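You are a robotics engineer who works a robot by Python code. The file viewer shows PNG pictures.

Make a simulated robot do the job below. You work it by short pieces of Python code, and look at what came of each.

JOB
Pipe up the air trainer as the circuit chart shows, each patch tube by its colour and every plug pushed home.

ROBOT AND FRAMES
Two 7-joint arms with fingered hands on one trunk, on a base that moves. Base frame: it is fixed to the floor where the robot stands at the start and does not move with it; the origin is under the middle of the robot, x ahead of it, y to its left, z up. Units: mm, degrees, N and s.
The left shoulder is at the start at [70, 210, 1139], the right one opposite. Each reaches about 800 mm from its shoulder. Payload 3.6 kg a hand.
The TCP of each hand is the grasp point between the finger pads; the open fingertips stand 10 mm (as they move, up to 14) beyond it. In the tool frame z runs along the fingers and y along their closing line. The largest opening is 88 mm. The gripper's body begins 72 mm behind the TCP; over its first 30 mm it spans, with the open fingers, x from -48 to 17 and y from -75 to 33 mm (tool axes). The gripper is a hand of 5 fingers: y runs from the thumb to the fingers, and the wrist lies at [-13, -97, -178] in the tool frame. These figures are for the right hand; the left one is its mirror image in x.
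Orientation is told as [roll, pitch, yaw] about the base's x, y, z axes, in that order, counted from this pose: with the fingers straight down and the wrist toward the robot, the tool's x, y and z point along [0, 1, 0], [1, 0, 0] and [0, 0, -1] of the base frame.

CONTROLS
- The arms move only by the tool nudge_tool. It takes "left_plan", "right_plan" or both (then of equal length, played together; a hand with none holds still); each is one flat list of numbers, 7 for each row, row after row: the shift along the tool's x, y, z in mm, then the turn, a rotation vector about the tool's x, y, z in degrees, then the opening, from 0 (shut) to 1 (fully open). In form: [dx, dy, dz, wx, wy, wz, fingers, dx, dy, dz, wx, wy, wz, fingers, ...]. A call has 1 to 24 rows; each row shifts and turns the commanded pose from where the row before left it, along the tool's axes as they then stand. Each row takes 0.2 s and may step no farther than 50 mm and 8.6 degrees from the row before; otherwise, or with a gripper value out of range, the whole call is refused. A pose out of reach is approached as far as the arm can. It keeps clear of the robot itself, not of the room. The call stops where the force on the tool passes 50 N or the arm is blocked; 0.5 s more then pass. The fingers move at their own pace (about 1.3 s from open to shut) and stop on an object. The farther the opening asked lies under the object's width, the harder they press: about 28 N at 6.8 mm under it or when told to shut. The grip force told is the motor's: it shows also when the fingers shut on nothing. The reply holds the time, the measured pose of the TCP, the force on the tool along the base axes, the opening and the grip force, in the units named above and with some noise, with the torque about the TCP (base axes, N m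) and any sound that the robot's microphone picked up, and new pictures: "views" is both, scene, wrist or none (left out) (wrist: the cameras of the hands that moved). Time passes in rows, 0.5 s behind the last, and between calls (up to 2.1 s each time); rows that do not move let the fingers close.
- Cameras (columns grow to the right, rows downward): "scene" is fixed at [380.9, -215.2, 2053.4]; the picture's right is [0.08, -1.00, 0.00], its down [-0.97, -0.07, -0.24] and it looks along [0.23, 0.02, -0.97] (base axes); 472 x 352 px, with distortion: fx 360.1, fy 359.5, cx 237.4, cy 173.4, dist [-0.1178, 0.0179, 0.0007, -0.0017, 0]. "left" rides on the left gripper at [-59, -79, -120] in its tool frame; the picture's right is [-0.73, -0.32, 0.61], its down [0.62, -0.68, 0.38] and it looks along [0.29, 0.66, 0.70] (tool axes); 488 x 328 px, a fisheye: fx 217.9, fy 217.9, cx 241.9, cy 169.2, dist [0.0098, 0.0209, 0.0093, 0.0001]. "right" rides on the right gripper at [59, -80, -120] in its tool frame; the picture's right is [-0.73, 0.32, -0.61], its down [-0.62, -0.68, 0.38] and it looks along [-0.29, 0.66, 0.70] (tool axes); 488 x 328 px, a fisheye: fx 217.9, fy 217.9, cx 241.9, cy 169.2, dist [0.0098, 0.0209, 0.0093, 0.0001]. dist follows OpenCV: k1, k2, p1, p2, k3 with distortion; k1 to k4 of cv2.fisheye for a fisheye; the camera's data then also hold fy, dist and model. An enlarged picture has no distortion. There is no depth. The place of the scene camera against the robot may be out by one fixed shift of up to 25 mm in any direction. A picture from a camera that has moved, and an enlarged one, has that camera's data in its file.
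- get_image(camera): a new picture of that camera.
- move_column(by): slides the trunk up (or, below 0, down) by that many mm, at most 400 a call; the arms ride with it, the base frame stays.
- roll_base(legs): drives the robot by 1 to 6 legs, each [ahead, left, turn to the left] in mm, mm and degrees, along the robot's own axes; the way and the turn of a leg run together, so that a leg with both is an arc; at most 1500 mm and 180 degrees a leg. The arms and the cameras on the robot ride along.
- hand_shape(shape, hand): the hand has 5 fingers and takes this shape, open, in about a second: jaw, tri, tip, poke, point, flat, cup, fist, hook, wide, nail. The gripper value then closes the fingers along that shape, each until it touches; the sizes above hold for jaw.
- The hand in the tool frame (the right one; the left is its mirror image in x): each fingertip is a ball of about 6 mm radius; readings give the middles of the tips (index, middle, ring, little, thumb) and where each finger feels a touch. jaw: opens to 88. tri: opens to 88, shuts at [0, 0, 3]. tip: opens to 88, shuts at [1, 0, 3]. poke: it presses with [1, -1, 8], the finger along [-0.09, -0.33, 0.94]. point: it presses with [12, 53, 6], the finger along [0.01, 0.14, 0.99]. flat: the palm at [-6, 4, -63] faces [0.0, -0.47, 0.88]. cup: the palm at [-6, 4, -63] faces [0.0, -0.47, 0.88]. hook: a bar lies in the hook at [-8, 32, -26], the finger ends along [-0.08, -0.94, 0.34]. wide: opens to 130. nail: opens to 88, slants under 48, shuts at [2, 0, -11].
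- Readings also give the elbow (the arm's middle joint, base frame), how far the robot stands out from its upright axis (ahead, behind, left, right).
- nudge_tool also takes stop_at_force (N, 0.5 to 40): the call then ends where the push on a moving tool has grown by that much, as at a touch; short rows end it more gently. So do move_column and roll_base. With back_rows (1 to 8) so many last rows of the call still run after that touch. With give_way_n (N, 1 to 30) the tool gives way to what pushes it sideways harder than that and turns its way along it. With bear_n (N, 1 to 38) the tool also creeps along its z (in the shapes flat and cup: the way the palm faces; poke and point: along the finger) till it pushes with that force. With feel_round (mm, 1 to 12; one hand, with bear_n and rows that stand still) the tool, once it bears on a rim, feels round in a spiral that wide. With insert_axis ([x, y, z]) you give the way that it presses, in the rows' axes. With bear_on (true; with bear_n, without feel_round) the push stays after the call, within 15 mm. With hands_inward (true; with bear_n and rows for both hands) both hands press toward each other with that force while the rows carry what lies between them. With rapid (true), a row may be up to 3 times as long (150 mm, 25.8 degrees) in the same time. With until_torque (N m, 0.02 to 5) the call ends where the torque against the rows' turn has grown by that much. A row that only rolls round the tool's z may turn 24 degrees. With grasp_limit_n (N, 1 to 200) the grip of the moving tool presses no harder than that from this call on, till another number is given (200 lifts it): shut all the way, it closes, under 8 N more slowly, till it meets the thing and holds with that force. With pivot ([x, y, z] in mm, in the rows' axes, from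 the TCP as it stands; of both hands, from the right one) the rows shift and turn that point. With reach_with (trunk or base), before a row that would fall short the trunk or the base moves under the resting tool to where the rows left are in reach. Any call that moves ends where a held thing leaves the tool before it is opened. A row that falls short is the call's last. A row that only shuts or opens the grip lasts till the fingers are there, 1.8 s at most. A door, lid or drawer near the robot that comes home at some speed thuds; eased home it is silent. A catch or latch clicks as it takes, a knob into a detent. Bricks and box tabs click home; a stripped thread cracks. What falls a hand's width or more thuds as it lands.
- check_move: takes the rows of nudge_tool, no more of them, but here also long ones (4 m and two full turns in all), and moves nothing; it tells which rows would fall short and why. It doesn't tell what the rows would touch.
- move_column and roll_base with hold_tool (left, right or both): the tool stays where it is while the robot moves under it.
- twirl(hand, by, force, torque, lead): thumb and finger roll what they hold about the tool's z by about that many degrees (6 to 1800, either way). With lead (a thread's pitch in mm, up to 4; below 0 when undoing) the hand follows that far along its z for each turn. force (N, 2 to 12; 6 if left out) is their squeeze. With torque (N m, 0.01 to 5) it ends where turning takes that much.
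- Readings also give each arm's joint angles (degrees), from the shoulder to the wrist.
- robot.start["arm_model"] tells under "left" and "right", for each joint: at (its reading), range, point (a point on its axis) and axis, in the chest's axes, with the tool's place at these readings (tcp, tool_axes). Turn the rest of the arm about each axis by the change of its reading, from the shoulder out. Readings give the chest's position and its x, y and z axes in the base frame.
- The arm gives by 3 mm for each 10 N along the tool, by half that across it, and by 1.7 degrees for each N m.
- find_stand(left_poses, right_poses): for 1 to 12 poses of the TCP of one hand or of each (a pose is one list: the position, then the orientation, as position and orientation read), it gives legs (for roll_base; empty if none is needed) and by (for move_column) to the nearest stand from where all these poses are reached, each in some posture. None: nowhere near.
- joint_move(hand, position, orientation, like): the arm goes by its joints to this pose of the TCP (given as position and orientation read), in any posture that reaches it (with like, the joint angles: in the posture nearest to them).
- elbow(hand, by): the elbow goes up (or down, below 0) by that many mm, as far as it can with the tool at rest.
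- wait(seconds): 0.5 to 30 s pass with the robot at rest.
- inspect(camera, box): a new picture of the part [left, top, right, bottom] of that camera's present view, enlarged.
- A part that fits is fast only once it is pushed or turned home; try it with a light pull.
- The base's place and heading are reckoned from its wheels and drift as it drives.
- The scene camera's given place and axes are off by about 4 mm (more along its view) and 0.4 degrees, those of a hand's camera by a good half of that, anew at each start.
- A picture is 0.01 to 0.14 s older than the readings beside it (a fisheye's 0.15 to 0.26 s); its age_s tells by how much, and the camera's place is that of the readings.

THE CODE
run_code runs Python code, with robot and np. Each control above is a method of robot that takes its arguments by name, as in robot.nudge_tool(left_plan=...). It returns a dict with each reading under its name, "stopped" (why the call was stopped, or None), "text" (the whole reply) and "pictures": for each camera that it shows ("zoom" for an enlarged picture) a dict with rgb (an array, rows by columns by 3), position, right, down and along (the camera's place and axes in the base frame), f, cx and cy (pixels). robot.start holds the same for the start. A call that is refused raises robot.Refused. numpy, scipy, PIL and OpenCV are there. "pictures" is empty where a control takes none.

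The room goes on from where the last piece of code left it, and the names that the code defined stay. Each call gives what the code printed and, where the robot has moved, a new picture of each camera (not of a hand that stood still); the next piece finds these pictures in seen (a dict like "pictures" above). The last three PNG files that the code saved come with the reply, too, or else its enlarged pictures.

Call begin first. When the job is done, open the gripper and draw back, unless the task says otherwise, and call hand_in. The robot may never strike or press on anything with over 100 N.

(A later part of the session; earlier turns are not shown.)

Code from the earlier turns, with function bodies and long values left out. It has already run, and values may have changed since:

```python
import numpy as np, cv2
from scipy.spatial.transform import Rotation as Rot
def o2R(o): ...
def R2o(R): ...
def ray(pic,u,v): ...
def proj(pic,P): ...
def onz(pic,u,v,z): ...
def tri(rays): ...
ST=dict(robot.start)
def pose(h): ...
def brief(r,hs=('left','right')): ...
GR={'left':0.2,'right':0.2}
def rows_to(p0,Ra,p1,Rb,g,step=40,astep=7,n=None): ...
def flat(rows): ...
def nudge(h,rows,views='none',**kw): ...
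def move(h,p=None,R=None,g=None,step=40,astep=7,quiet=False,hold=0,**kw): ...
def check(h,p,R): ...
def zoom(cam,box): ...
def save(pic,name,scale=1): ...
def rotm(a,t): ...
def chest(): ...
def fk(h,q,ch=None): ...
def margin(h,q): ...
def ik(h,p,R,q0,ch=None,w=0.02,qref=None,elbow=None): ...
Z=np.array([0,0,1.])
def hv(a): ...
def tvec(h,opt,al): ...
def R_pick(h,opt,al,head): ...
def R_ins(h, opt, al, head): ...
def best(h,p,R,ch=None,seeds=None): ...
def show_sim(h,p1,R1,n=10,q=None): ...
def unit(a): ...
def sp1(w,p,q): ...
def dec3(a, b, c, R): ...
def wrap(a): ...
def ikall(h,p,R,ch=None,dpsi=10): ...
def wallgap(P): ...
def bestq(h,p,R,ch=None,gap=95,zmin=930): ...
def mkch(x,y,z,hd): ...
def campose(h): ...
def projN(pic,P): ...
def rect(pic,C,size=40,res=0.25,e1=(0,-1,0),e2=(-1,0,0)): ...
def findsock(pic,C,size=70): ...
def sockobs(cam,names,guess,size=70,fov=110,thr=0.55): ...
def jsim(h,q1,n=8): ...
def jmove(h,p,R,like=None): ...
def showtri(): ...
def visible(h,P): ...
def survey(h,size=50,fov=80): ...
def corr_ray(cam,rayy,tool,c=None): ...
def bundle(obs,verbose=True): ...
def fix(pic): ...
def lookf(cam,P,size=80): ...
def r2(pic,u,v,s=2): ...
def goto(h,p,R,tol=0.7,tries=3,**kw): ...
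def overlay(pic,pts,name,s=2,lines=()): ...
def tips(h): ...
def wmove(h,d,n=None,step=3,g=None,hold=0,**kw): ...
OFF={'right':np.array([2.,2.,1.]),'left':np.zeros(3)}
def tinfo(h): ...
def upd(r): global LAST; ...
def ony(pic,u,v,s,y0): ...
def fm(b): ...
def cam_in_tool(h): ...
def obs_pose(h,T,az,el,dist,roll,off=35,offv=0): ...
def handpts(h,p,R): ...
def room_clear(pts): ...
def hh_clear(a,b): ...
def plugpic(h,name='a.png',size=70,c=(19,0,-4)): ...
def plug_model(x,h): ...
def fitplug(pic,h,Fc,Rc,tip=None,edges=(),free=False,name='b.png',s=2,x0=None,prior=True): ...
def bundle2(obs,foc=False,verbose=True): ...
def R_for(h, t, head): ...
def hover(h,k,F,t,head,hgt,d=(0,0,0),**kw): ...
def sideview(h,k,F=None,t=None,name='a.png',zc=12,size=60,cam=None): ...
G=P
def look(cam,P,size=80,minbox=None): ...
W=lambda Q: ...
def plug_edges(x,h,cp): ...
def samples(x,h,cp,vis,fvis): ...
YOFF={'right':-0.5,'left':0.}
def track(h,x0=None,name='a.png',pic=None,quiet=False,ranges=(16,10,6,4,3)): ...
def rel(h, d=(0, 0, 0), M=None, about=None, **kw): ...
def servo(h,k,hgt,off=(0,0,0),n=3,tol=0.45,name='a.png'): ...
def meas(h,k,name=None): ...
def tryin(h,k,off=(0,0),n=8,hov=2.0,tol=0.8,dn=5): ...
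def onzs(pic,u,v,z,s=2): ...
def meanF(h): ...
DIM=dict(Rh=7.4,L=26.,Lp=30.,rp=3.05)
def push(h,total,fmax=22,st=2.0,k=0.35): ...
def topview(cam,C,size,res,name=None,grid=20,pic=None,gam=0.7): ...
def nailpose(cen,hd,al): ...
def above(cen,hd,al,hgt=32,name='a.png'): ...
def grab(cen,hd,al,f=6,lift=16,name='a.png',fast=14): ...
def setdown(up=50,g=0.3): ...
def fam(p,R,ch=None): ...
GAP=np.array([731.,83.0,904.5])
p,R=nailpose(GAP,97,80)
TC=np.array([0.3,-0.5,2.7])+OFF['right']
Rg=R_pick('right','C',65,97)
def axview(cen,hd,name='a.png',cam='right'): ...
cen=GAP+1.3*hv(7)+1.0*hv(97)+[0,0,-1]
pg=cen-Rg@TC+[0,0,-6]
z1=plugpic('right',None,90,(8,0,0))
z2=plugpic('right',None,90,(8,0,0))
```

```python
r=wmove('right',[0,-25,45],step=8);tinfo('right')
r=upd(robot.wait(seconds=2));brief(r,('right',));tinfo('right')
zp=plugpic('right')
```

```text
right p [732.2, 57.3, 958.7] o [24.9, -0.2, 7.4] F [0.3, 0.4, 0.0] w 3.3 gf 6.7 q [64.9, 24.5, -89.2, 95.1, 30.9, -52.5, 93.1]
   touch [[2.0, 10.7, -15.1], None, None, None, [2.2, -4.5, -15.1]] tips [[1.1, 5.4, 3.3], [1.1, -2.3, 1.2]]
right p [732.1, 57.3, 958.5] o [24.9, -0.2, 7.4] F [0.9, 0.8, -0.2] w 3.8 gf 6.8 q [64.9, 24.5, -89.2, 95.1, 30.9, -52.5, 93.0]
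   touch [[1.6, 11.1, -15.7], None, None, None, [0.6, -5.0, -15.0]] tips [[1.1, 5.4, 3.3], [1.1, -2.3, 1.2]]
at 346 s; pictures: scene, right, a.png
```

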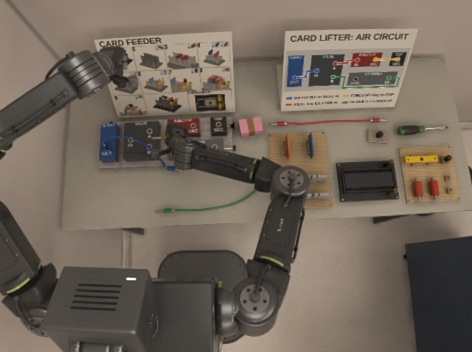

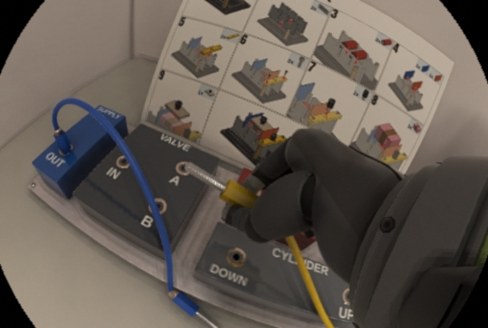

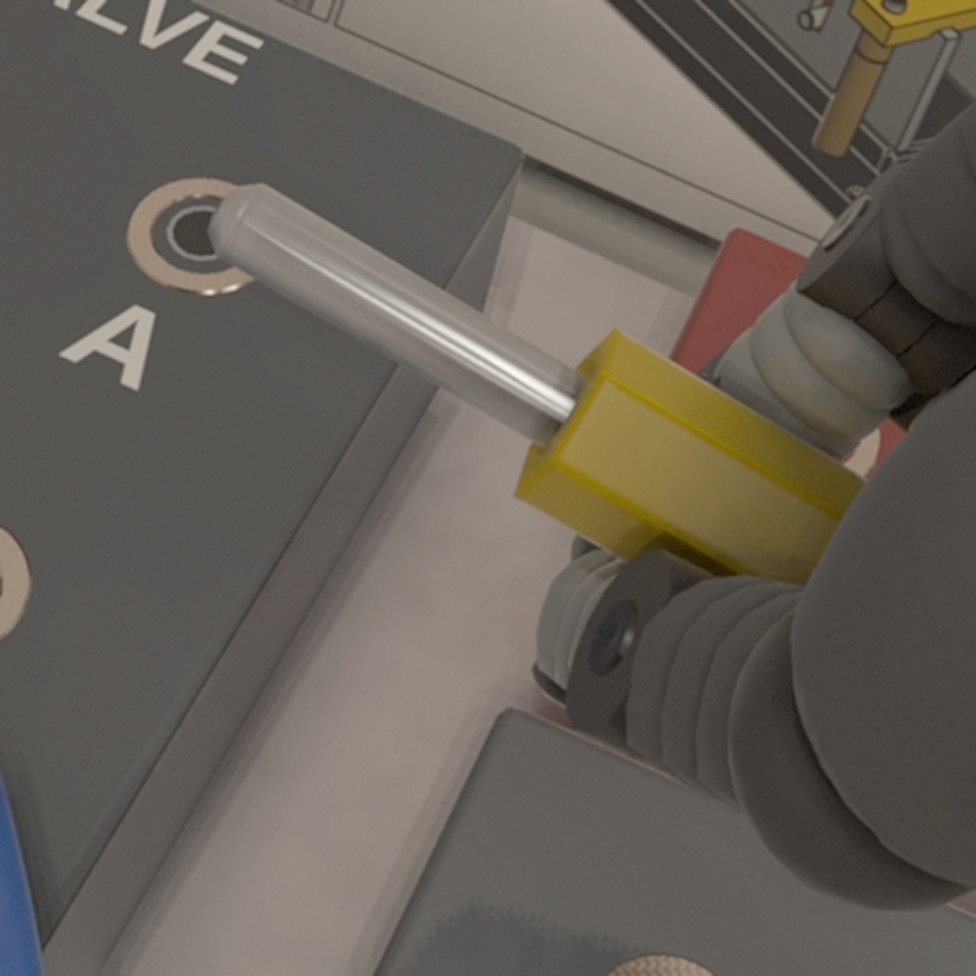

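```python
r=wmove('right',[0,0,0],n=1,hold=4,grasp_limit_n=18);tinfo('right');print([l for l in r['text'].split('\n') if ':' not in l or 'squee' in l])
zp=plugpic('right')
F,t=fitplug(zp,'right',Fc={0:(615,330),1:(600,377),2:(552,457),3:(514,496)},Rc={},tip=(221,212),edges=[(268,186),(585,370),(225,263),(533,440)],name='b.png',prior=False,x0=[15,3,-8,68,0])
```

```text
right p [732.1, 57.3, 958.5] o [24.9, -0.2, 7.4] F [0.1, 0.3, -0.3] w 4.1 gf 8.5 q [64.9, 24.5, -89.2, 95.1, 30.9, -52.5, 93.0]
   touch [[1.7, 12.5, -16.3], None, None, None, [1.2, -3.8, -14.9]] tips [[1.4, 6.2, 3.1], [1.1, -2.3, 1.2]]
[]
x [ 18.29   2.92 -10.57  78.07  -1.5  -34.86] sd [0.2  0.49 0.69 1.09 0.76 1.09] rms 1.48
tip [47.64  2.13 -4.36] t [ 0.98 -0.03  0.21]
at 347 s; pictures: scene, a.png, b.png
```

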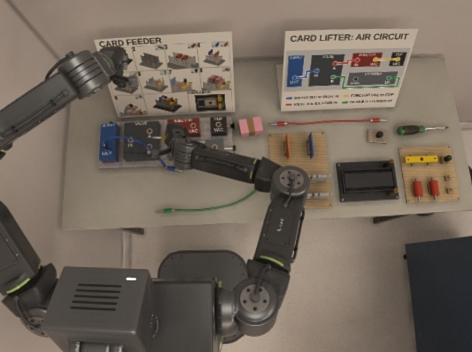

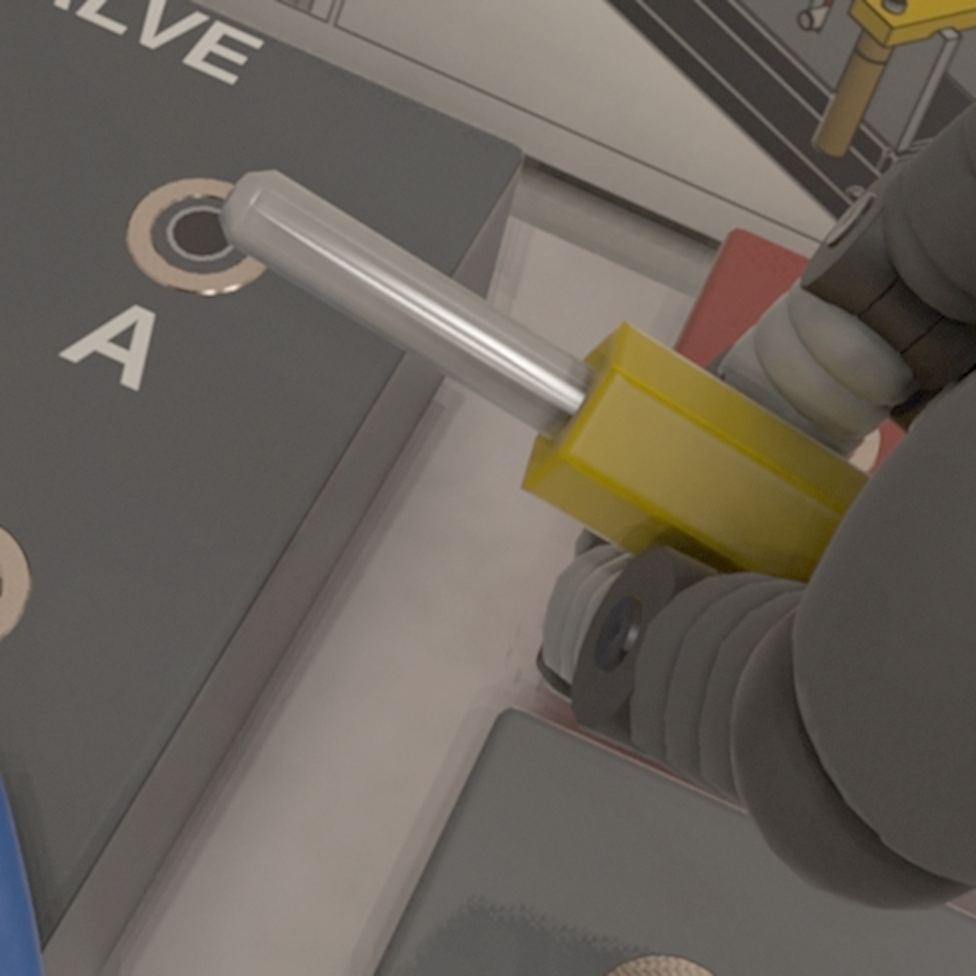

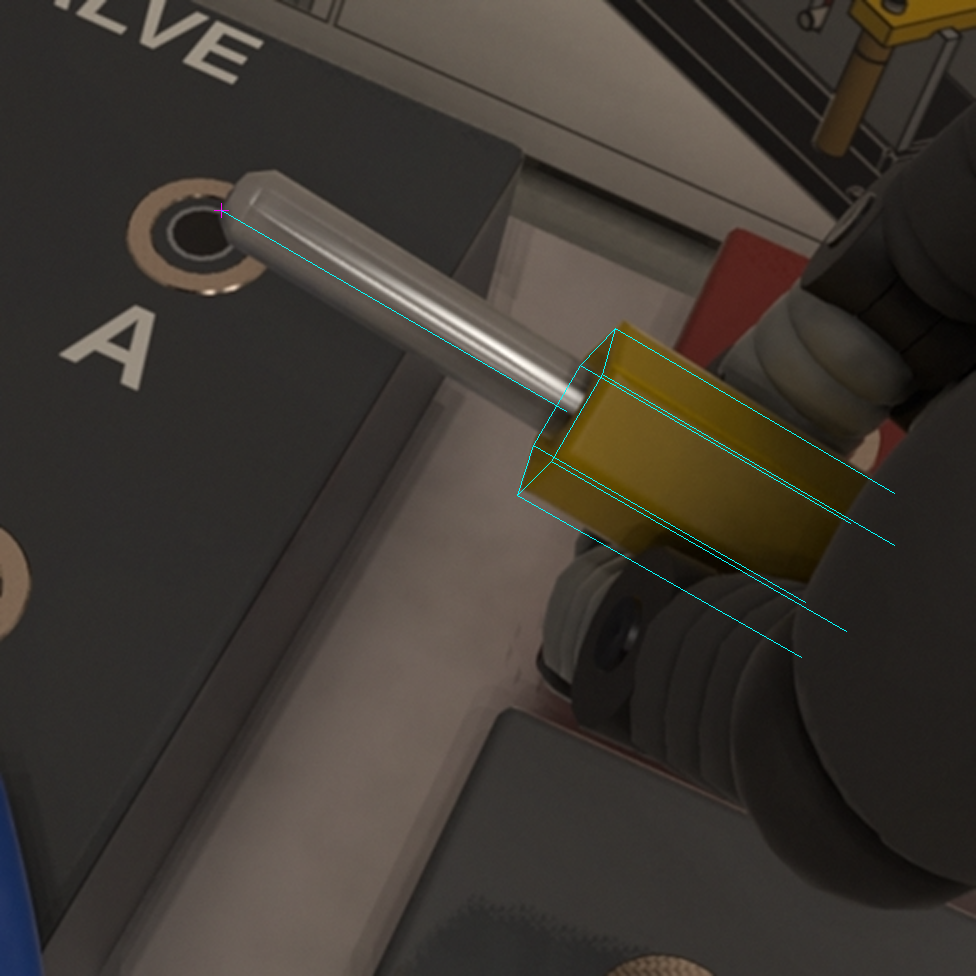

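```python
def turnpath(Ra,Rb,n=4,k=1.5):
    # split Ra->Rb into a turn about the plug axis (tool x), done early, and the rest
    e=Rot.from_matrix(Ra.T@Rb).as_euler('XYZ')
    out=[]
    for i in range(1,n+1):
        s=i/n;out.append(Ra@Rot.from_euler('XYZ',[e[0]*min(1,k*s),e[1]*s,e[2]*s**1.5]).as_matrix())
    return out,np.degrees(e)
Ri=R_ins('right','C',78,185);p0,Ra=pose('right')
Rs,e=turnpath(Ra,Ri);print(e)
Ps=[[745,35,990],[760,20,1015],[775,10,1020],[790,0,1010]]
for P_,R_ in zip(Ps,Rs):
    s=ikall('right',P_,R_);s=[a for a in s if a[1][5]<0];s.sort(key=lambda a:a[2][2])
    print(R2o(R_).round(0),'low %.0f'%min(P[2]-r for P,r in handpts('right',np.array(P_),R_)),[(int(a[0]),int(a[2][2])) for a in s][::2])
```

```text
[ -79.87   -7.25 -114.01]
[ 19. -33.   9.] low 973 [(18, 988), (11, 992), (3, 1001), (31, 1030), (27, 1079), (22, 1140), (18, 1205), (15, 1266), (0, 1317)]
[-24. -59.  45.] low 962 [(23, 983), (30, 988), (36, 997), (41, 1010), (37, 1050), (23, 1100), (11, 1157), (0, 1212)]
[-75. -39.  87.] low 921 [(5, 985), (9, 992), (1, 1002), (45, 1025), (42, 1067), (27, 1118), (14, 1171), (1, 1221)]
[-78.  -0.  95.] low 949 [(18, 990), (11, 994), (4, 1003), (44, 1028), (44, 1073), (44, 1130), (38, 1192), (17, 1250), (0, 1299)]
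at 347 s; pictures: none, as the robot has not moved
```

```python
def setelbow(z):
    d=z-ST['right_elbow'][2]
    if abs(d)>15: upd(robot.elbow(hand='right',by=float(d)))
    print('   elbow',ST['right_elbow'],ST['right_joint angles'])
setelbow(1110)
for P_,R_ in zip(Ps,Rs):
    r=move('right',P_,R_,step=15,astep=7);tinfo('right');print('   elbow',ST['right_elbow'])
    if r['stopped'] or np.linalg.norm(pose('right')[0]-P_)>8: break
    if ST['right_elbow'][2]>1150: setelbow(1100)
zp=plugpic('right')
topview('left',[720,-80,857],(440,320),0.4,'b.png',50);
```

```text
elbow [532.3, -310.7, 1116.4] [52.9, 22.8, -73.5, 95.1, 27.9, -58.4, 80.6]
right p [745.3, 36.3, 989.3] o [18.8, -32.4, 9.1] F [-0.1, 0.5, 0.4] w 1.5 gf 8.4 q [42.9, 27.4, -73.5, 105.2, -17.0, -54.9, 89.8]
   err [ 0.3  1.3 -0.7] ang 0.3
   touch [[2.1, 10.9, -15.6], None, None, None, [1.2, -3.8, -15.0]] tips [[1.2, 5.8, 2.5], [0.2, 0.4, -0.1]]
   elbow [493.2, -338.1, 1085.5]
right p [759.1, 17.2, 1015.1] o [-23.7, -58.8, 44.2] F [0.1, -0.9, -1.8] w 1.4 gf 7.9 q [41.2, 29.1, -79.9, 100.0, -60.0, -52.5, 93.4]
   err [-0.9 -2.8  0.1] ang 0.55
   touch [[1.7, 11.0, -17.2], None, None, None, [1.5, -4.7, -14.4]] tips [[1.2, 5.8, 2.5], [1.5, -0.8, -0.1]]
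   elbow [487.0, -349.5, 1081.5]
right p [774.8, 11.7, 1018.4] o [-75.2, -39.2, 87.2] F [0.7, -0.3, -0.5] w 1.5 gf 8.3 q [47.5, 30.7, -87.7, 94.5, -72.9, -48.5, 74.8]
   err [-0.2  1.7 -1.6] ang 0.22
   touch [[2.4, 10.6, -16.3], None, None, None, [1.1, -4.2, -14.8]] tips [[1.2, 5.8, 2.5], [1.5, -0.8, -0.1]]
   elbow [500.7, -349.4, 1100.4]
right p [790.1, 0.1, 1012.0] o [-78.5, 0.0, 95.0] F [-0.2, 0.3, -0.7] w 0.7 gf 7.7 q [67.0, 34.7, -102.7, 100.0, -38.5, -36.1, 30.3]
   err [0.1 0.1 2. ] ang 0.5
   touch [[3.0, 11.5, -16.4], None, None, None, [1.0, -3.3, -15.6]] tips [[1.2, 5.8, 2.5], [1.3, 0.6, 0.5]]
   elbow [541.2, -369.8, 1176.2]
   elbow [494.6, -369.1, 1104.1] [45.5, 34.2, -74.4, 100.0, -26.3, -25.7, -0.8]
at 357 s; pictures: scene, right, a.png, b.png
```

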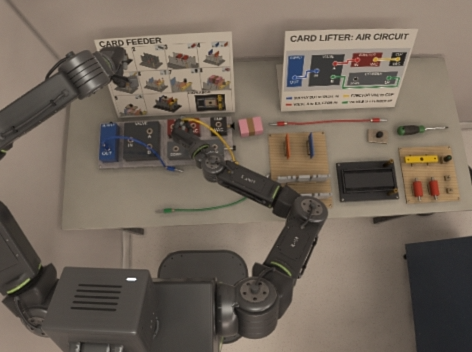

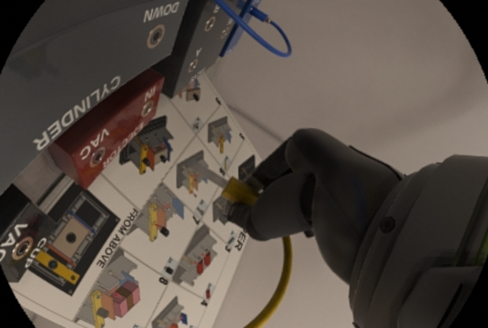

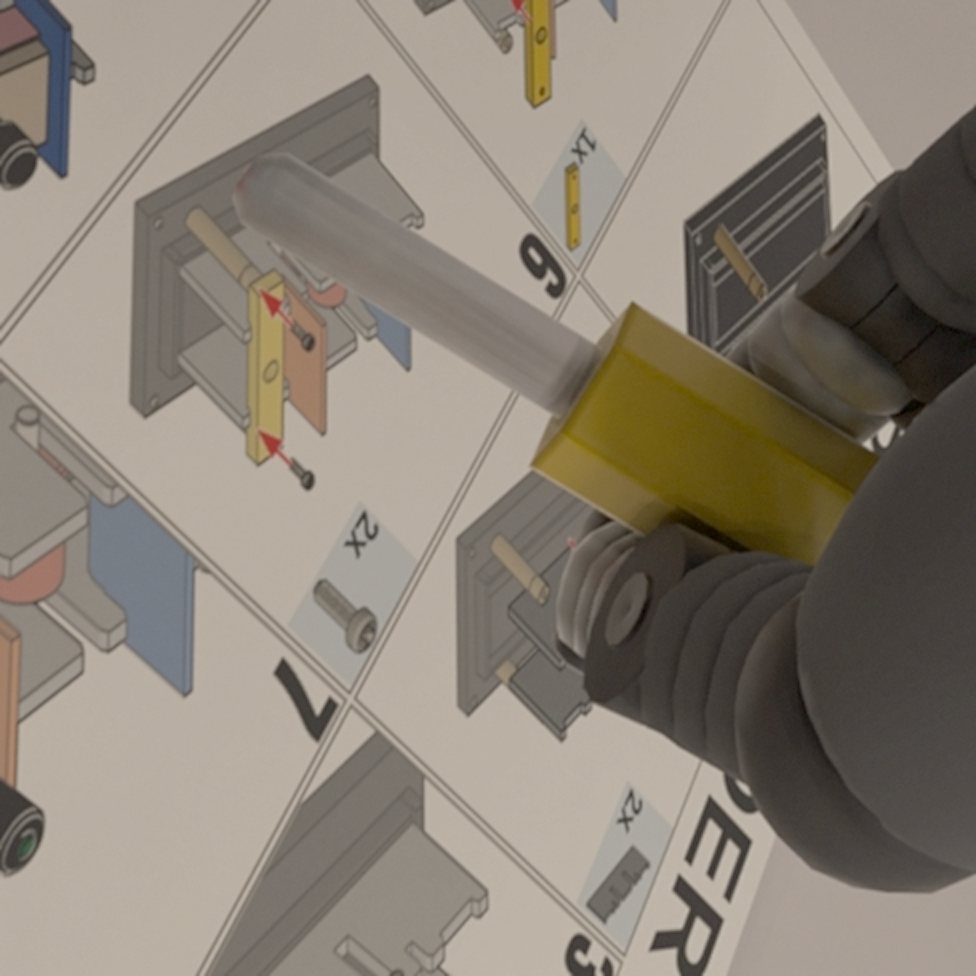

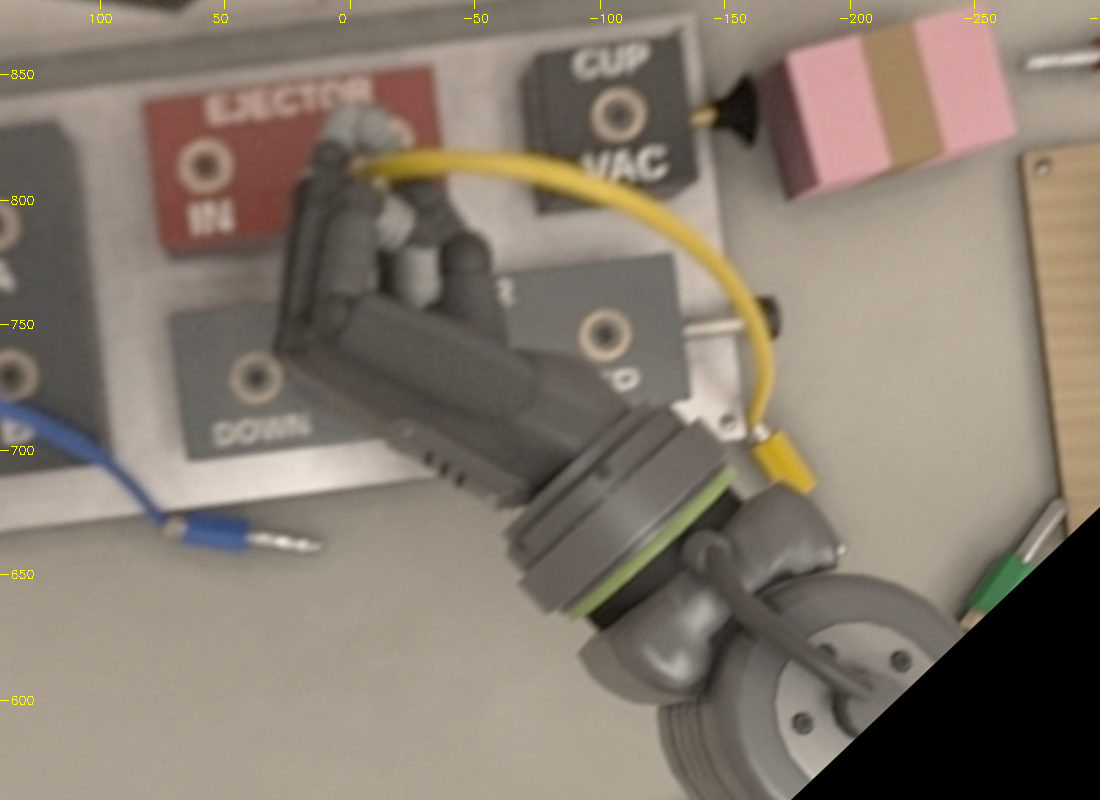

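```python
REAR=[True]
def samples(x,h,cp,vis,fvis):
    F,t,ring,_,v=plug_edges(x,h,cp);D=DIM;S=[]
    for k in range(6):
        a,b=ring[k],ring[(k+1)%6]
        if vis[k] or vis[k-1]:
            for s_ in((1,2.2,3.4,4.6,5.8,D['L']-3.5,D['L']-2.2,D['L']-1) if REAR[0] else (1,2.2,3.4,4.6,5.8,7,8.2,9.4)): S.append((F+a-s_*t,t,1.))
        if vis[k]:
            for w in(.2,.35,.5,.65,.8):
                S.append((F+a+(b-a)*w,unit(b-a),1.))
                if REAR[0]: S.append((F+a+(b-a)*w-D['L']*t,unit(b-a),1.))
    n=unit(np.cross(t,v))
    for s_ in np.arange(5,27,1.2):
        for sg in(1,-1): S.append((F+s_*t+sg*D['rp']*n,t,1.))
    bulge=abs(t@v)*1.7
    for w in(-.8,-.4,0,.4,.8): S.append((F+(D['Lp']+bulge)*t+w*n,n,1.5))
    return np.array([a[0] for a in S]),np.array([a[1] for a in S]),np.array([a[2] for a in S])
REAR[0]=False;YOFF['right']=0.3
F,t=fitplug(zp,'right',Fc={0:(633,302),1:(614,349),2:(565,428),3:(531,467)},Rc={},tip=(243,183),edges=[(288,157),(598,342),(240,226),(545,408)],name=None,prior=False,x0=[15,3,-8,68,0])
m=track('right',np.r_[F,np.degrees(np.arctan2(t[0],t[2])),np.degrees(np.arcsin(t[1])),-35],pic=zp,name=None,ranges=(5,4,3))
hover('right','VAC',m['F'],m['t'],165,25,step=10,astep=4,tries=2)
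m=meas('right','VAC','a.png')
def campts(): 
    p,R=pose('right');return p+R@np.array([63,-84,-128.])
print('camera',campts())
topview('left',[720,-80,857],(440,320),0.4,'b.png',50);
```

```text
x [ 18.41   5.34 -11.46  76.45   0.28 -36.57] sd [0.22 0.55 0.73 1.05 0.76 1.1 ] rms 1.15
tip [47.58  5.48 -4.44] t [0.97 0.   0.23]
   plug x [ 18.64   5.18 -11.6   75.94   0.98 -35.97] score 0.73 tip [47.73  5.69 -4.31] ym 4.949999999999999
right p [825.6, -21.4, 972.7] o [-75.7, 0.7, 75.1] F [0.5, 0.3, 0.2] w 1.7 gf 8.3 q [40.2, 23.9, -69.3, 89.1, -31.6, -41.4, 1.2]
   err [-0.46 -0.97  2.59] elbow [488.6, -322.8, 1072.4] gap 786
   tip-socket [-0.56 -0.67 27.69] axis [-0.    0.01 -1.  ]
  tip-socket [-0.52  1.3  26.05] tilt 1.9 [-0.    0.03] x [ 18.7   5.2 -11.3  76.5   2.4 -34.8] sc 0.85 F [0.5, 0.3, 0.2]
camera [669.01 -67.02 944.3 ]
at 359 s; pictures: scene, right, a.png, b.png
```

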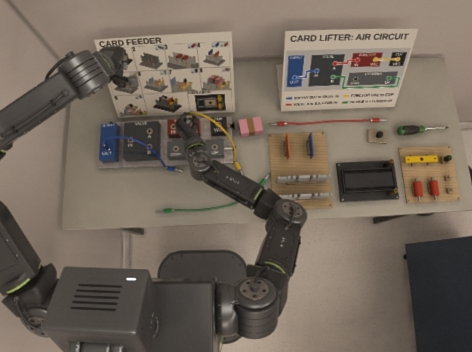

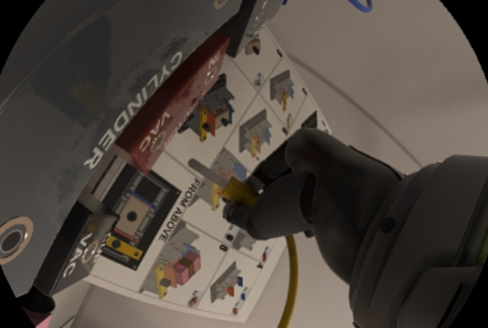

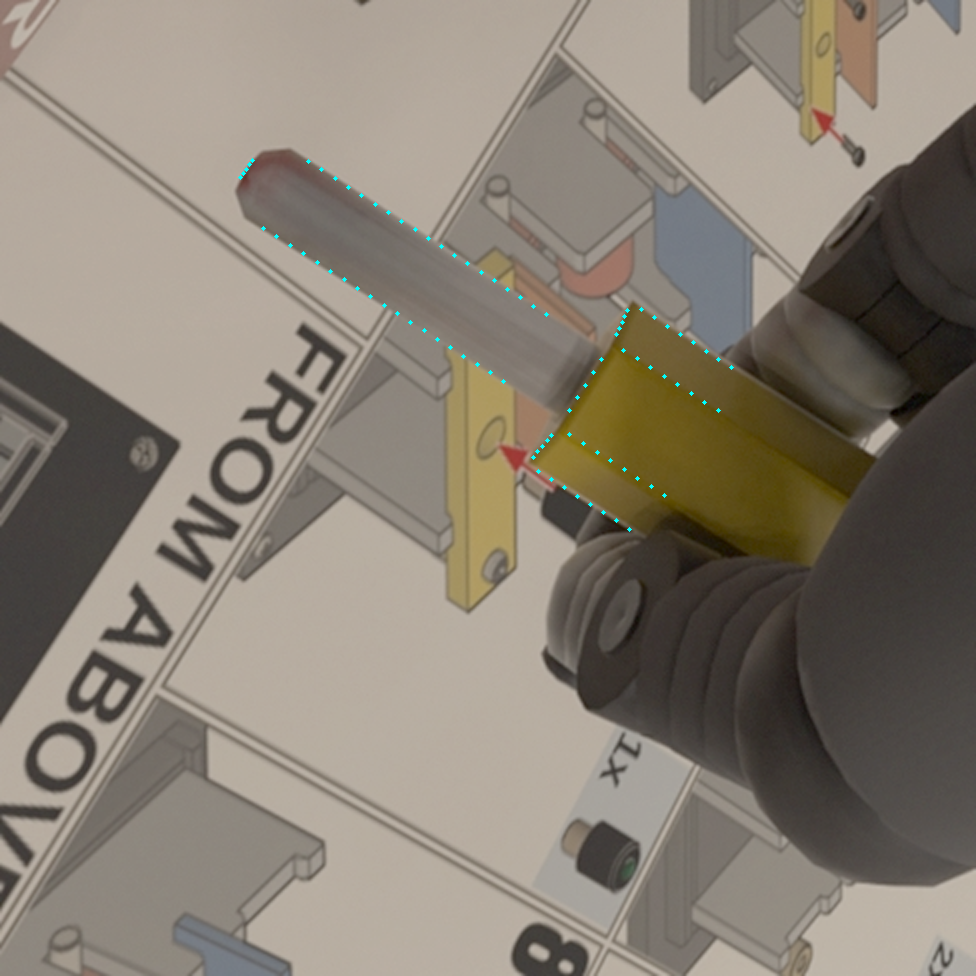

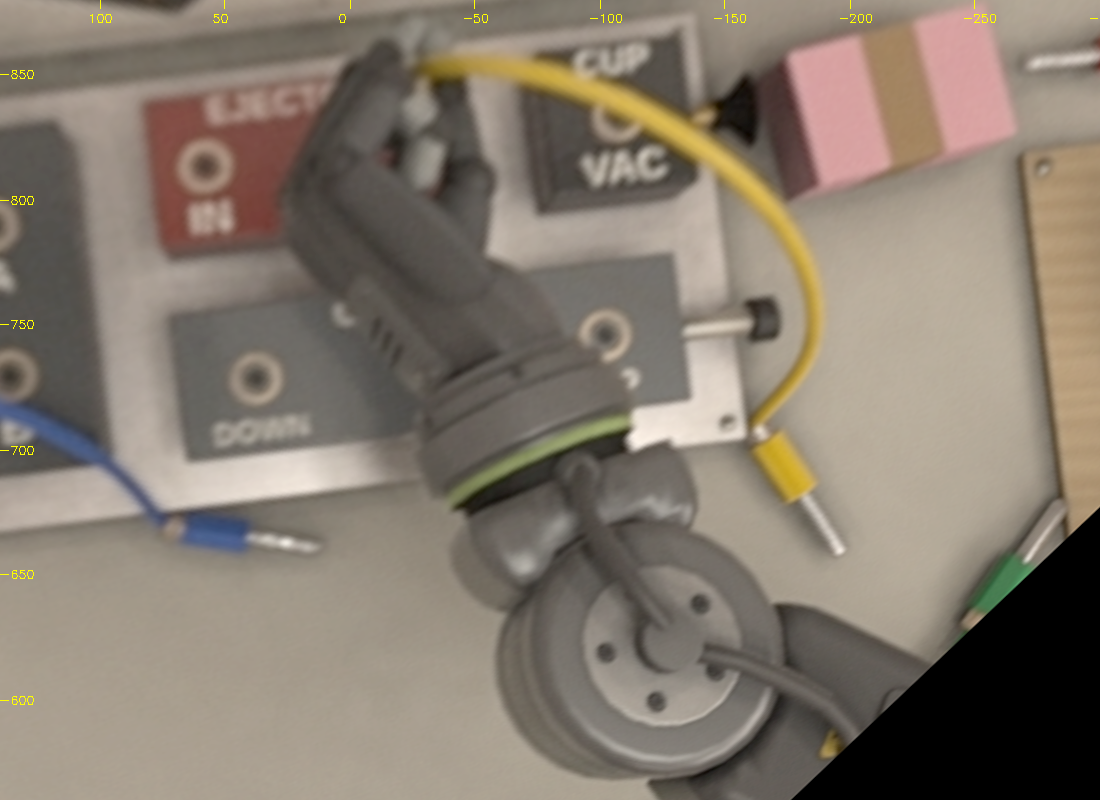

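```python
m=tryin('right','VAC',dn=7);tinfo('right')
sideview('right','VAC',name='b.png');
```

```text
tip-socket [-0.58  1.29 26.06] tilt 1.9 [-0.01  0.03] x [ 18.7   5.2 -11.3  76.6   2.4 -34.6] sc 0.90 F [0.5, 0.3, 0.2]
  tip-socket [-0.41 -0.78  1.16] tilt 1.4 [-0.02  0.01] x [ 18.5   5.3 -11.1  77.3   0.9 -35. ] sc 0.92 F [-0.4, 0.0, -0.8]
  tip-socket [-0.66 -0.14  3.35] tilt 1.7 [-0.03 -0.  ] x [ 18.4   5.4 -10.7  77.5   0.2 -34.7] sc 0.91 F [-0.7, 0.0, -0.1]
  down: None
  tip-socket [ 3.99  0.67 -8.36] tilt 4.3 [0.07 0.02] x [ 17.7   5.7 -10.   72.1   3.  -34.8] sc 0.68 F [1.4, -0.2, 0.6]
   touch [[1.6, 12.9, -17.8], [-8.2, 8.0, -25.6], None, None, [1.2, -3.4, -16.4]] tips [[1.5, 6.6, 3.4], [0.9, -1.0, -0.1]]
view dir [0.94 0.35 0.  ] right [ 0.35 -0.94  0.  ] px/mm 15.0 cam [675.38 -63.13 908.94]
at 363 s; pictures: scene, right, b.png
```

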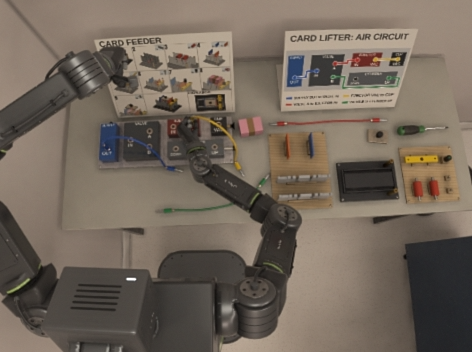

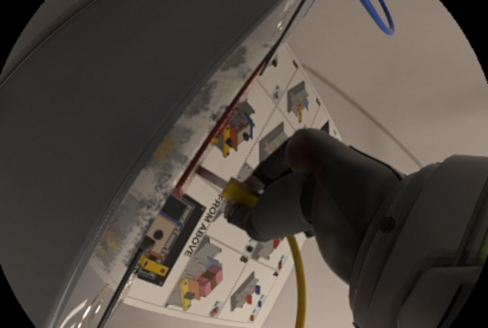

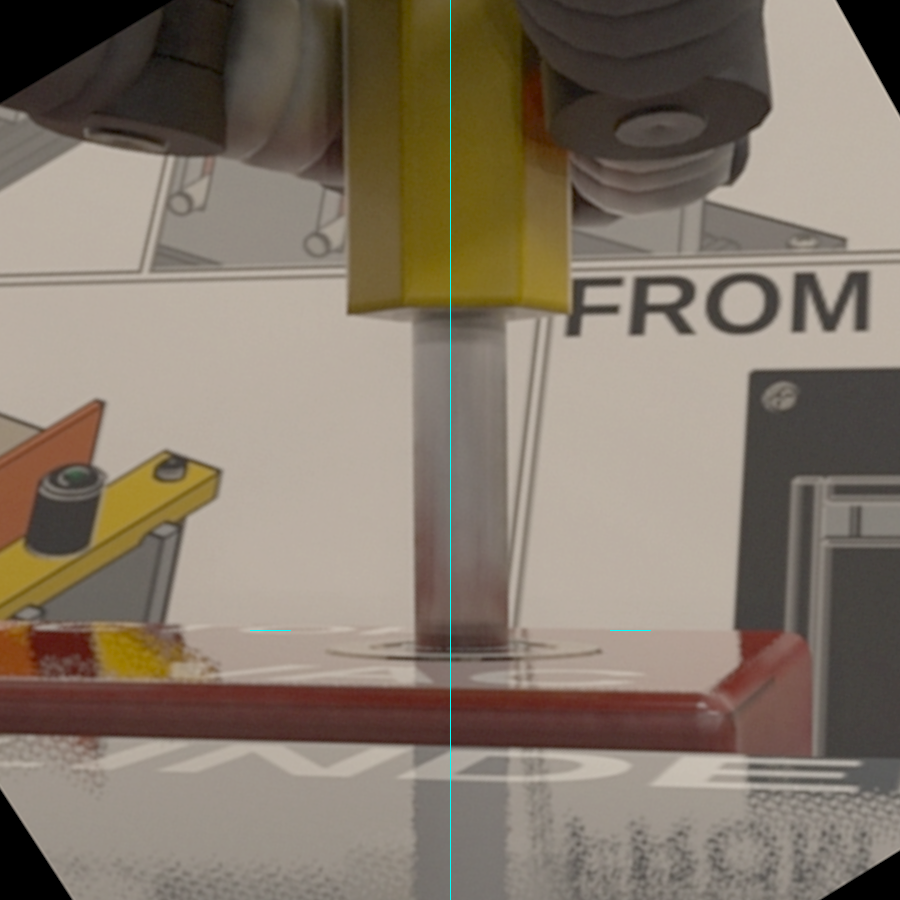

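```python
r=wmove('right',[1.5,0.3,-2],n=2,hold=3,grasp_limit_n=17);tinfo('right')
z0=pose('right')[0][2]
push('right',12,fmax=18);tinfo('right')
plugpic('right');
```

```text
right p [825.6, -19.6, 936.2] o [-75.7, 0.7, 75.1] F [-1.0, -0.2, -0.4] w 2.6 gf 7.4 q [36.9, 21.2, -68.0, 82.3, -39.5, -37.2, 6.5]
   touch [[2.3, 12.4, -18.2], None, None, None, [1.1, -2.8, -16.3]] tips [[1.5, 6.6, 3.4], [1.7, -1.1, 0.8]]
  z 933.0 [828.6 -19.8] F [-0.4  -0.21  1.55] w 1.4 
  z 933.0 [826.4 -20.8] F [0.32 0.05 1.91] w 1.6 
  z 932.9 [825.8 -21.2] F [ 0.18 -0.53  3.52] w 2.1 
  z 929.2 [827.2 -20. ] F [ 0.32 -0.13  3.43] w 1.9 
  z 927.3 [826.9 -20.5] F [ 0.17 -0.4   3.53] w 1.9 
  z 925.8 [826.7 -20.3] F [ 0.5  -0.61  4.62] w 1.9 
  z 924.2 [826.8 -20.6] F [-0.29 -0.89  7.4 ] w 2.0 
  z 922.0 [826.1 -20.8] F [-0.21 -0.69  6.4 ] w 2.0 
   touch [[1.9, 12.5, -16.5], [-10.9, 7.0, -24.2], None, None, [1.5, -3.4, -16.0]] tips [[1.2, 5.7, 2.3], [1.0, 1.4, -0.4]]
at 373 s; pictures: scene, right, a.png
```

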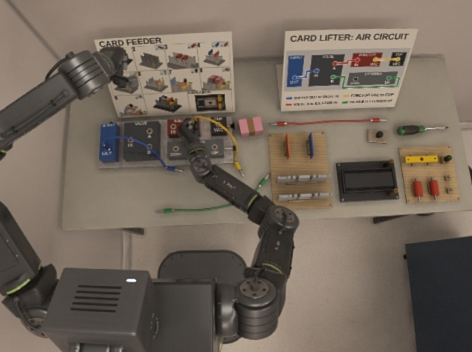

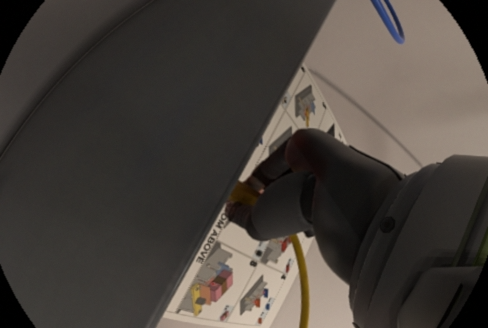

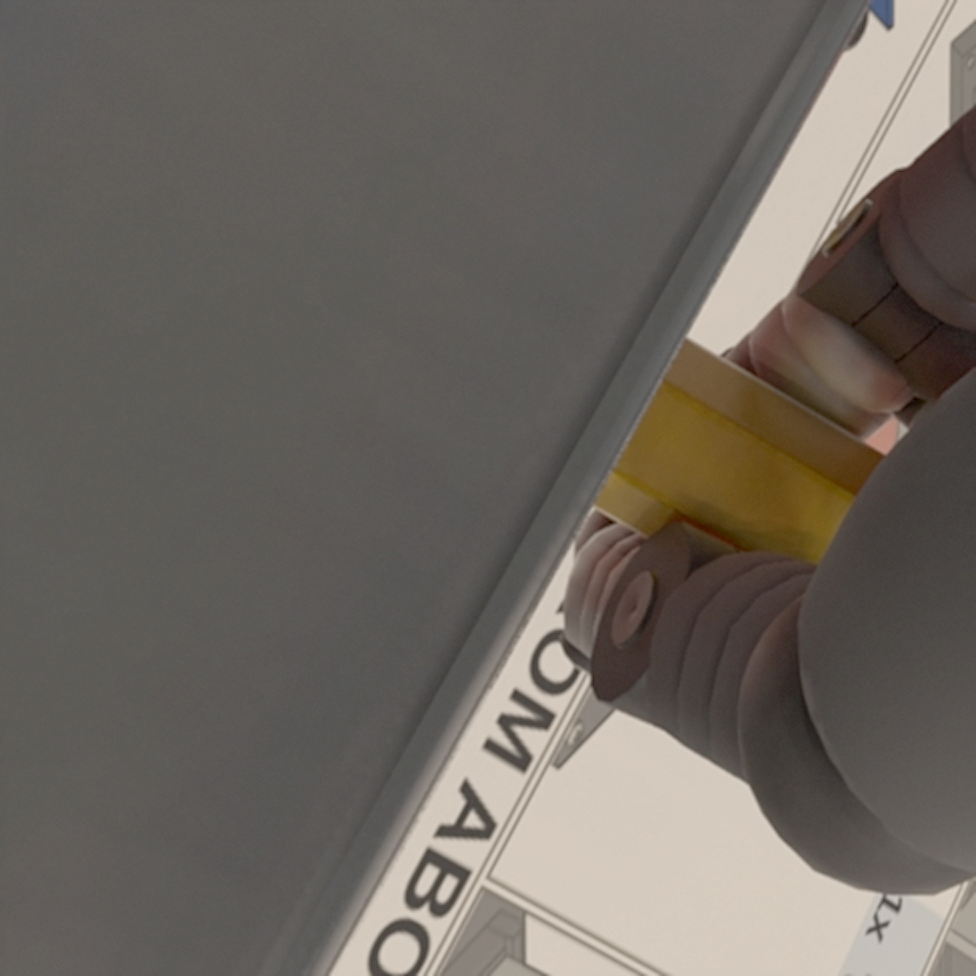

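```python
push('right',9,fmax=16,st=1.6);tinfo('right');print(campts())
plugpic('right');
```

```text
z 919.7 [825.8 -20.7] F [ 0.56 -0.37  6.12] w 1.8 
  z 918.1 [826.5 -20.5] F [ 0.9 -0.4  5.6] w 1.9 
  z 917.2 [826.  -20.5] F [ 0.57 -0.64  5.75] w 1.9 
  z 916.7 [826.2 -21.9] F [-0.12 -0.29  7.23] w 1.9 
  z 914.1 [826.1 -19.6] F [-0.19 -0.6   7.42] w 1.9 
  z 913.1 [826.6 -20. ] F [-1.98 -0.89  7.46] w 1.9 
  z 911.2 [825.6 -20.3] F [0.38 0.84 7.11] w 1.8 
   touch [[1.7, 11.1, -14.5], [-9.2, 5.7, -26.1], None, None, [1.1, -4.3, -15.1]] tips [[1.2, 5.7, 2.3], [1.0, -0.7, 0.2]]
[669.06 -65.94 882.55]
at 381 s; pictures: scene, right, a.png
```

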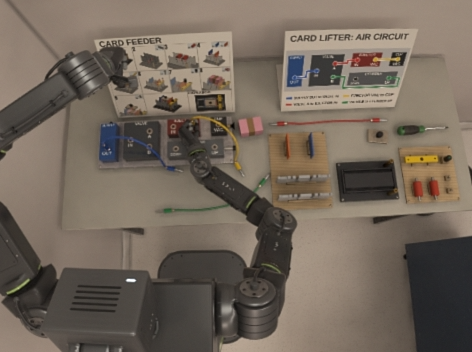

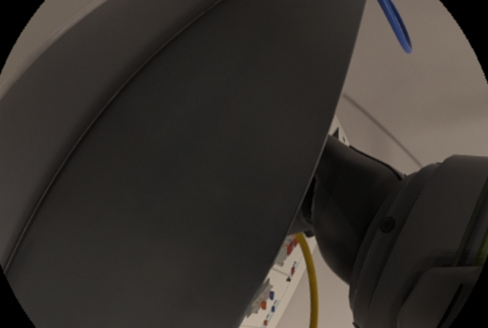

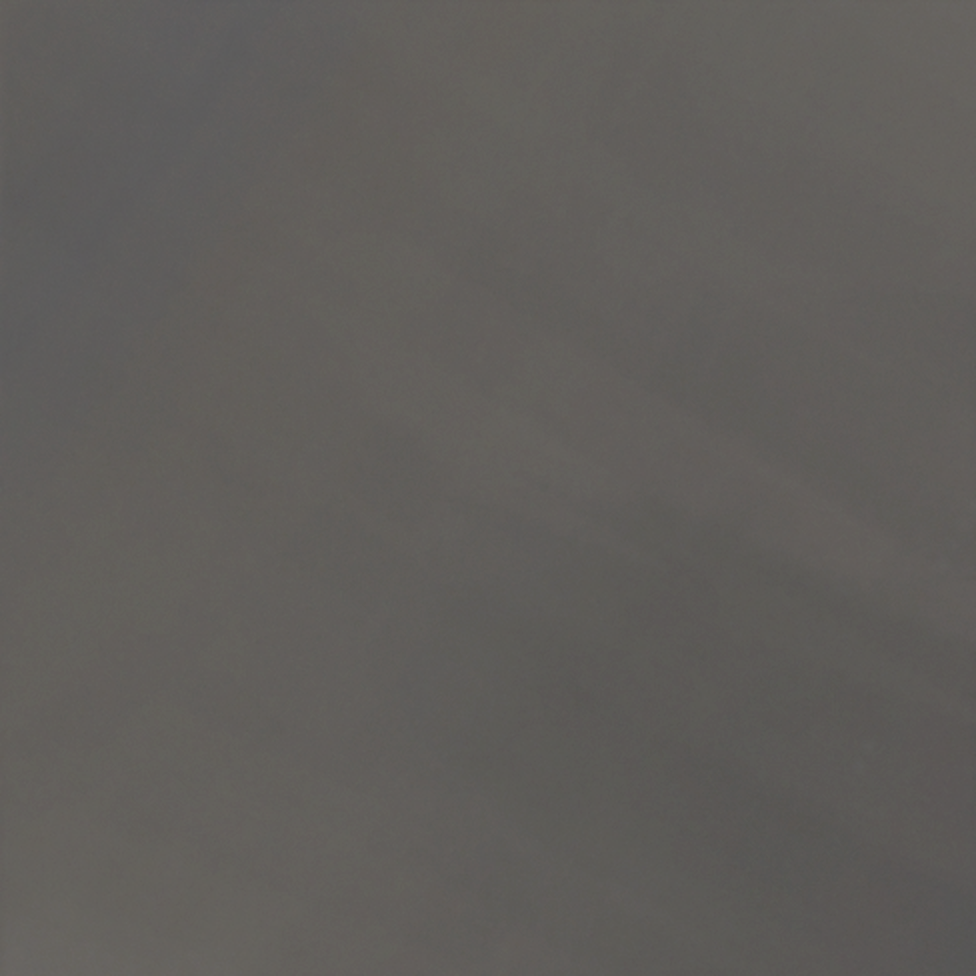

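```python
r=wmove('right',[0,0,2],n=1)
r=wmove('right',[0,0,0],g=0.33,n=1,hold=2)
r=wmove('right',[0,0,14],step=4);tinfo('right')
Rg=R_ins('right','C',58,172)
p,R=pose('right')
move('right',G['VAC']+[0,0,30]-22*Rg[:,2],Rg,step=6,astep=4,stop_at_force=4)
sideview('right','VAC',name='b.png',zc=18,size=75);
```

```text
right p [825.6, -20.3, 911.3] o [-75.8, 0.6, 75.1] F [-0.6, 0.7, 3.5] w 1.6 gf 17.6 q [34.7, 19.1, -66.8, 77.1, -46.2, -34.3, 11.3]
right p [819.9, -21.3, 910.3] o [-76.1, 0.5, 75.6] F [-11.8, 0.8, 1.6] w 27.8 gf 0.1 q [34.2, 19.3, -66.9, 77.5, -46.8, -34.2, 11.6]
right p [820.7, -18.2, 923.1] o [-76.0, 0.8, 75.4] F [-8.1, 3.6, -1.9] w 28.2 gf 0.0 q [35.1, 20.4, -67.2, 80.5, -43.0, -35.8, 8.3]
   touch [None, [-10.5, 6.1, -19.1], None, None, None] tips [[0.0, 19.7, 3.5], [-1.1, -21.1, 2.8]]
right p [798.2, -12.1, 943.1] o [-57.6, 0.0, 81.7] F [0.4, 0.3, -0.1] w 28.2 gf 0.1 q [46.2, 28.6, -74.7, 92.9, -3.2, -37.4, -4.9]
   err [ 4.62 -3.05  1.68] ang 0.5
view dir [0.94 0.34 0.  ] right [ 0.34 -0.94  0.  ] px/mm 12.0 cam [651.98 -69.56 958.1 ]
at 387 s; pictures: scene, right, b.png
```

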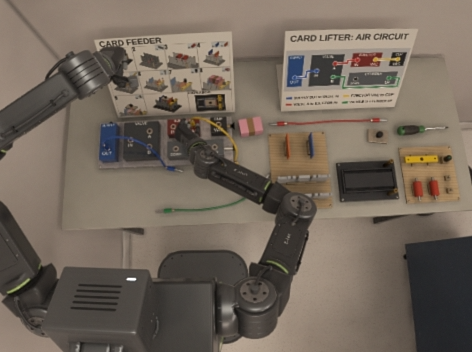

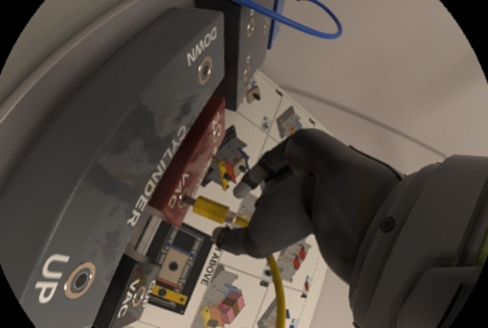

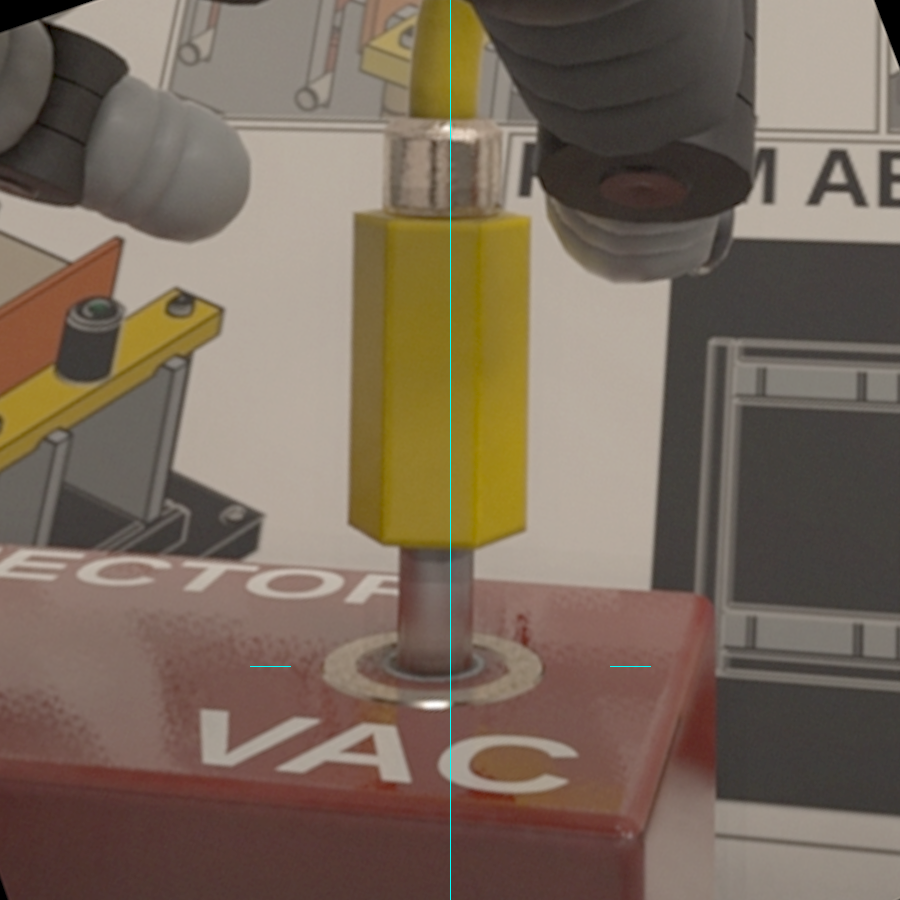

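```python
def regrip(k,gap,al=58,hd=172,f=20,depth=-1.0,sta=15,lean=(0,0,0)):
    Rg=R_ins('right','C',al,hd)
    pg=G[k]+Z*(gap+sta)+np.array(lean,float)-Rg@(np.array([0.3,-0.5,depth])+OFF['right'])
    goto('right',pg-10*Rg[:,2],Rg,tries=1,step=5,astep=4)
    goto('right',pg,Rg,tries=3,step=3,tol=1.0);tinfo('right')
    r=wmove('right',[0,0,0],g=0.0,n=1,hold=3,grasp_limit_n=f);tinfo('right')
regrip('VAC',12)
push('right',16,fmax=19);tinfo('right')
sideview('right','VAC',name='b.png');
```

```text
right p [803.9, -10.2, 933.5] o [-58.2, -0.1, 81.6] F [-0.1, -0.1, 0.4] w 28.2 gf 0.1 q [45.4, 27.3, -74.3, 90.0, -5.0, -35.5, -4.5]
   err [ 0.37  0.05 -0.19] elbow [503.3, -335.3, 1092.1] gap 800
right p [812.0, -10.7, 928.5] o [-58.1, 0.0, 82.1] F [0.5, -0.7, 0.3] w 28.2 gf 0.1 q [45.9, 26.7, -74.5, 87.1, -4.4, -32.9, -4.8]
   err [0.08 0.73 0.11] elbow [504.1, -332.4, 1089.8] gap 797
   touch None tips [[0.0, 19.7, 3.5], [-1.1, -21.1, 2.8]]
right p [814.3, -11.1, 927.4] o [-58.1, 0.0, 82.1] F [4.4, -2.0, -0.4] w 7.1 gf 20.7 q [46.0, 26.8, -74.5, 87.0, -4.4, -32.8, -4.8]
   touch [[2.8, 5.0, -0.3], None, None, None, [0.6, -6.8, -1.6]] tips [[1.0, 6.5, 3.0], [0.0, -10.0, 1.6]]
  z 927.0 [814.5 -11.3] F [ 2.27 -2.03  1.7 ] w 7.0 
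  z 926.9 [814.4 -11.8] F [ 1.45 -1.    5.47] w 7.1 
  z 926.1 [814.9 -12.8] F [ 2.38 -0.38  9.24] w 7.1 
  z 924.7 [816.5 -12. ] F [ 2.08 -1.3  10.51] w 7.0 
  z 923.6 [816.9 -12.8] F [ 2.74 -0.91 11.43] w 6.8 
  z 921.2 [819.7 -15.6] F [ 5.47 -1.23 11.66] w 6.9 
  z 919.7 [820.4 -14.8] F [ 4.11 -2.12 10.39] w 5.6 
  z 918.9 [821.6 -15.7] F [ 3.73 -0.65 11.81] w 5.5 
  z 917.5 [822.6 -14.4] F [ 2.8  -1.65 14.75] w 5.5 
  z 913.8 [822.6 -14.4] F [ 0.77 -0.79 11.67] w 5.4 
  z 911.6 [823.5 -14.5] F [ 2.24 -0.03 11.34] w 5.4 
  z 910.2 [823.4 -13.5] F [ 0.82 -1.71 12.53] w 5.4 
   touch [[3.8, 4.8, -3.2], [-7.5, 5.1, -25.3], None, None, [0.5, -3.1, -8.0]] tips [[1.9, 3.0, 0.7], [-1.8, -3.2, 0.2]]
view dir [0.9  0.43 0.  ] right [ 0.43 -0.9   0.  ] px/mm 15.0 cam [678.57 -74.6  923.77]
at 404 s; pictures: scene, right, b.png
```

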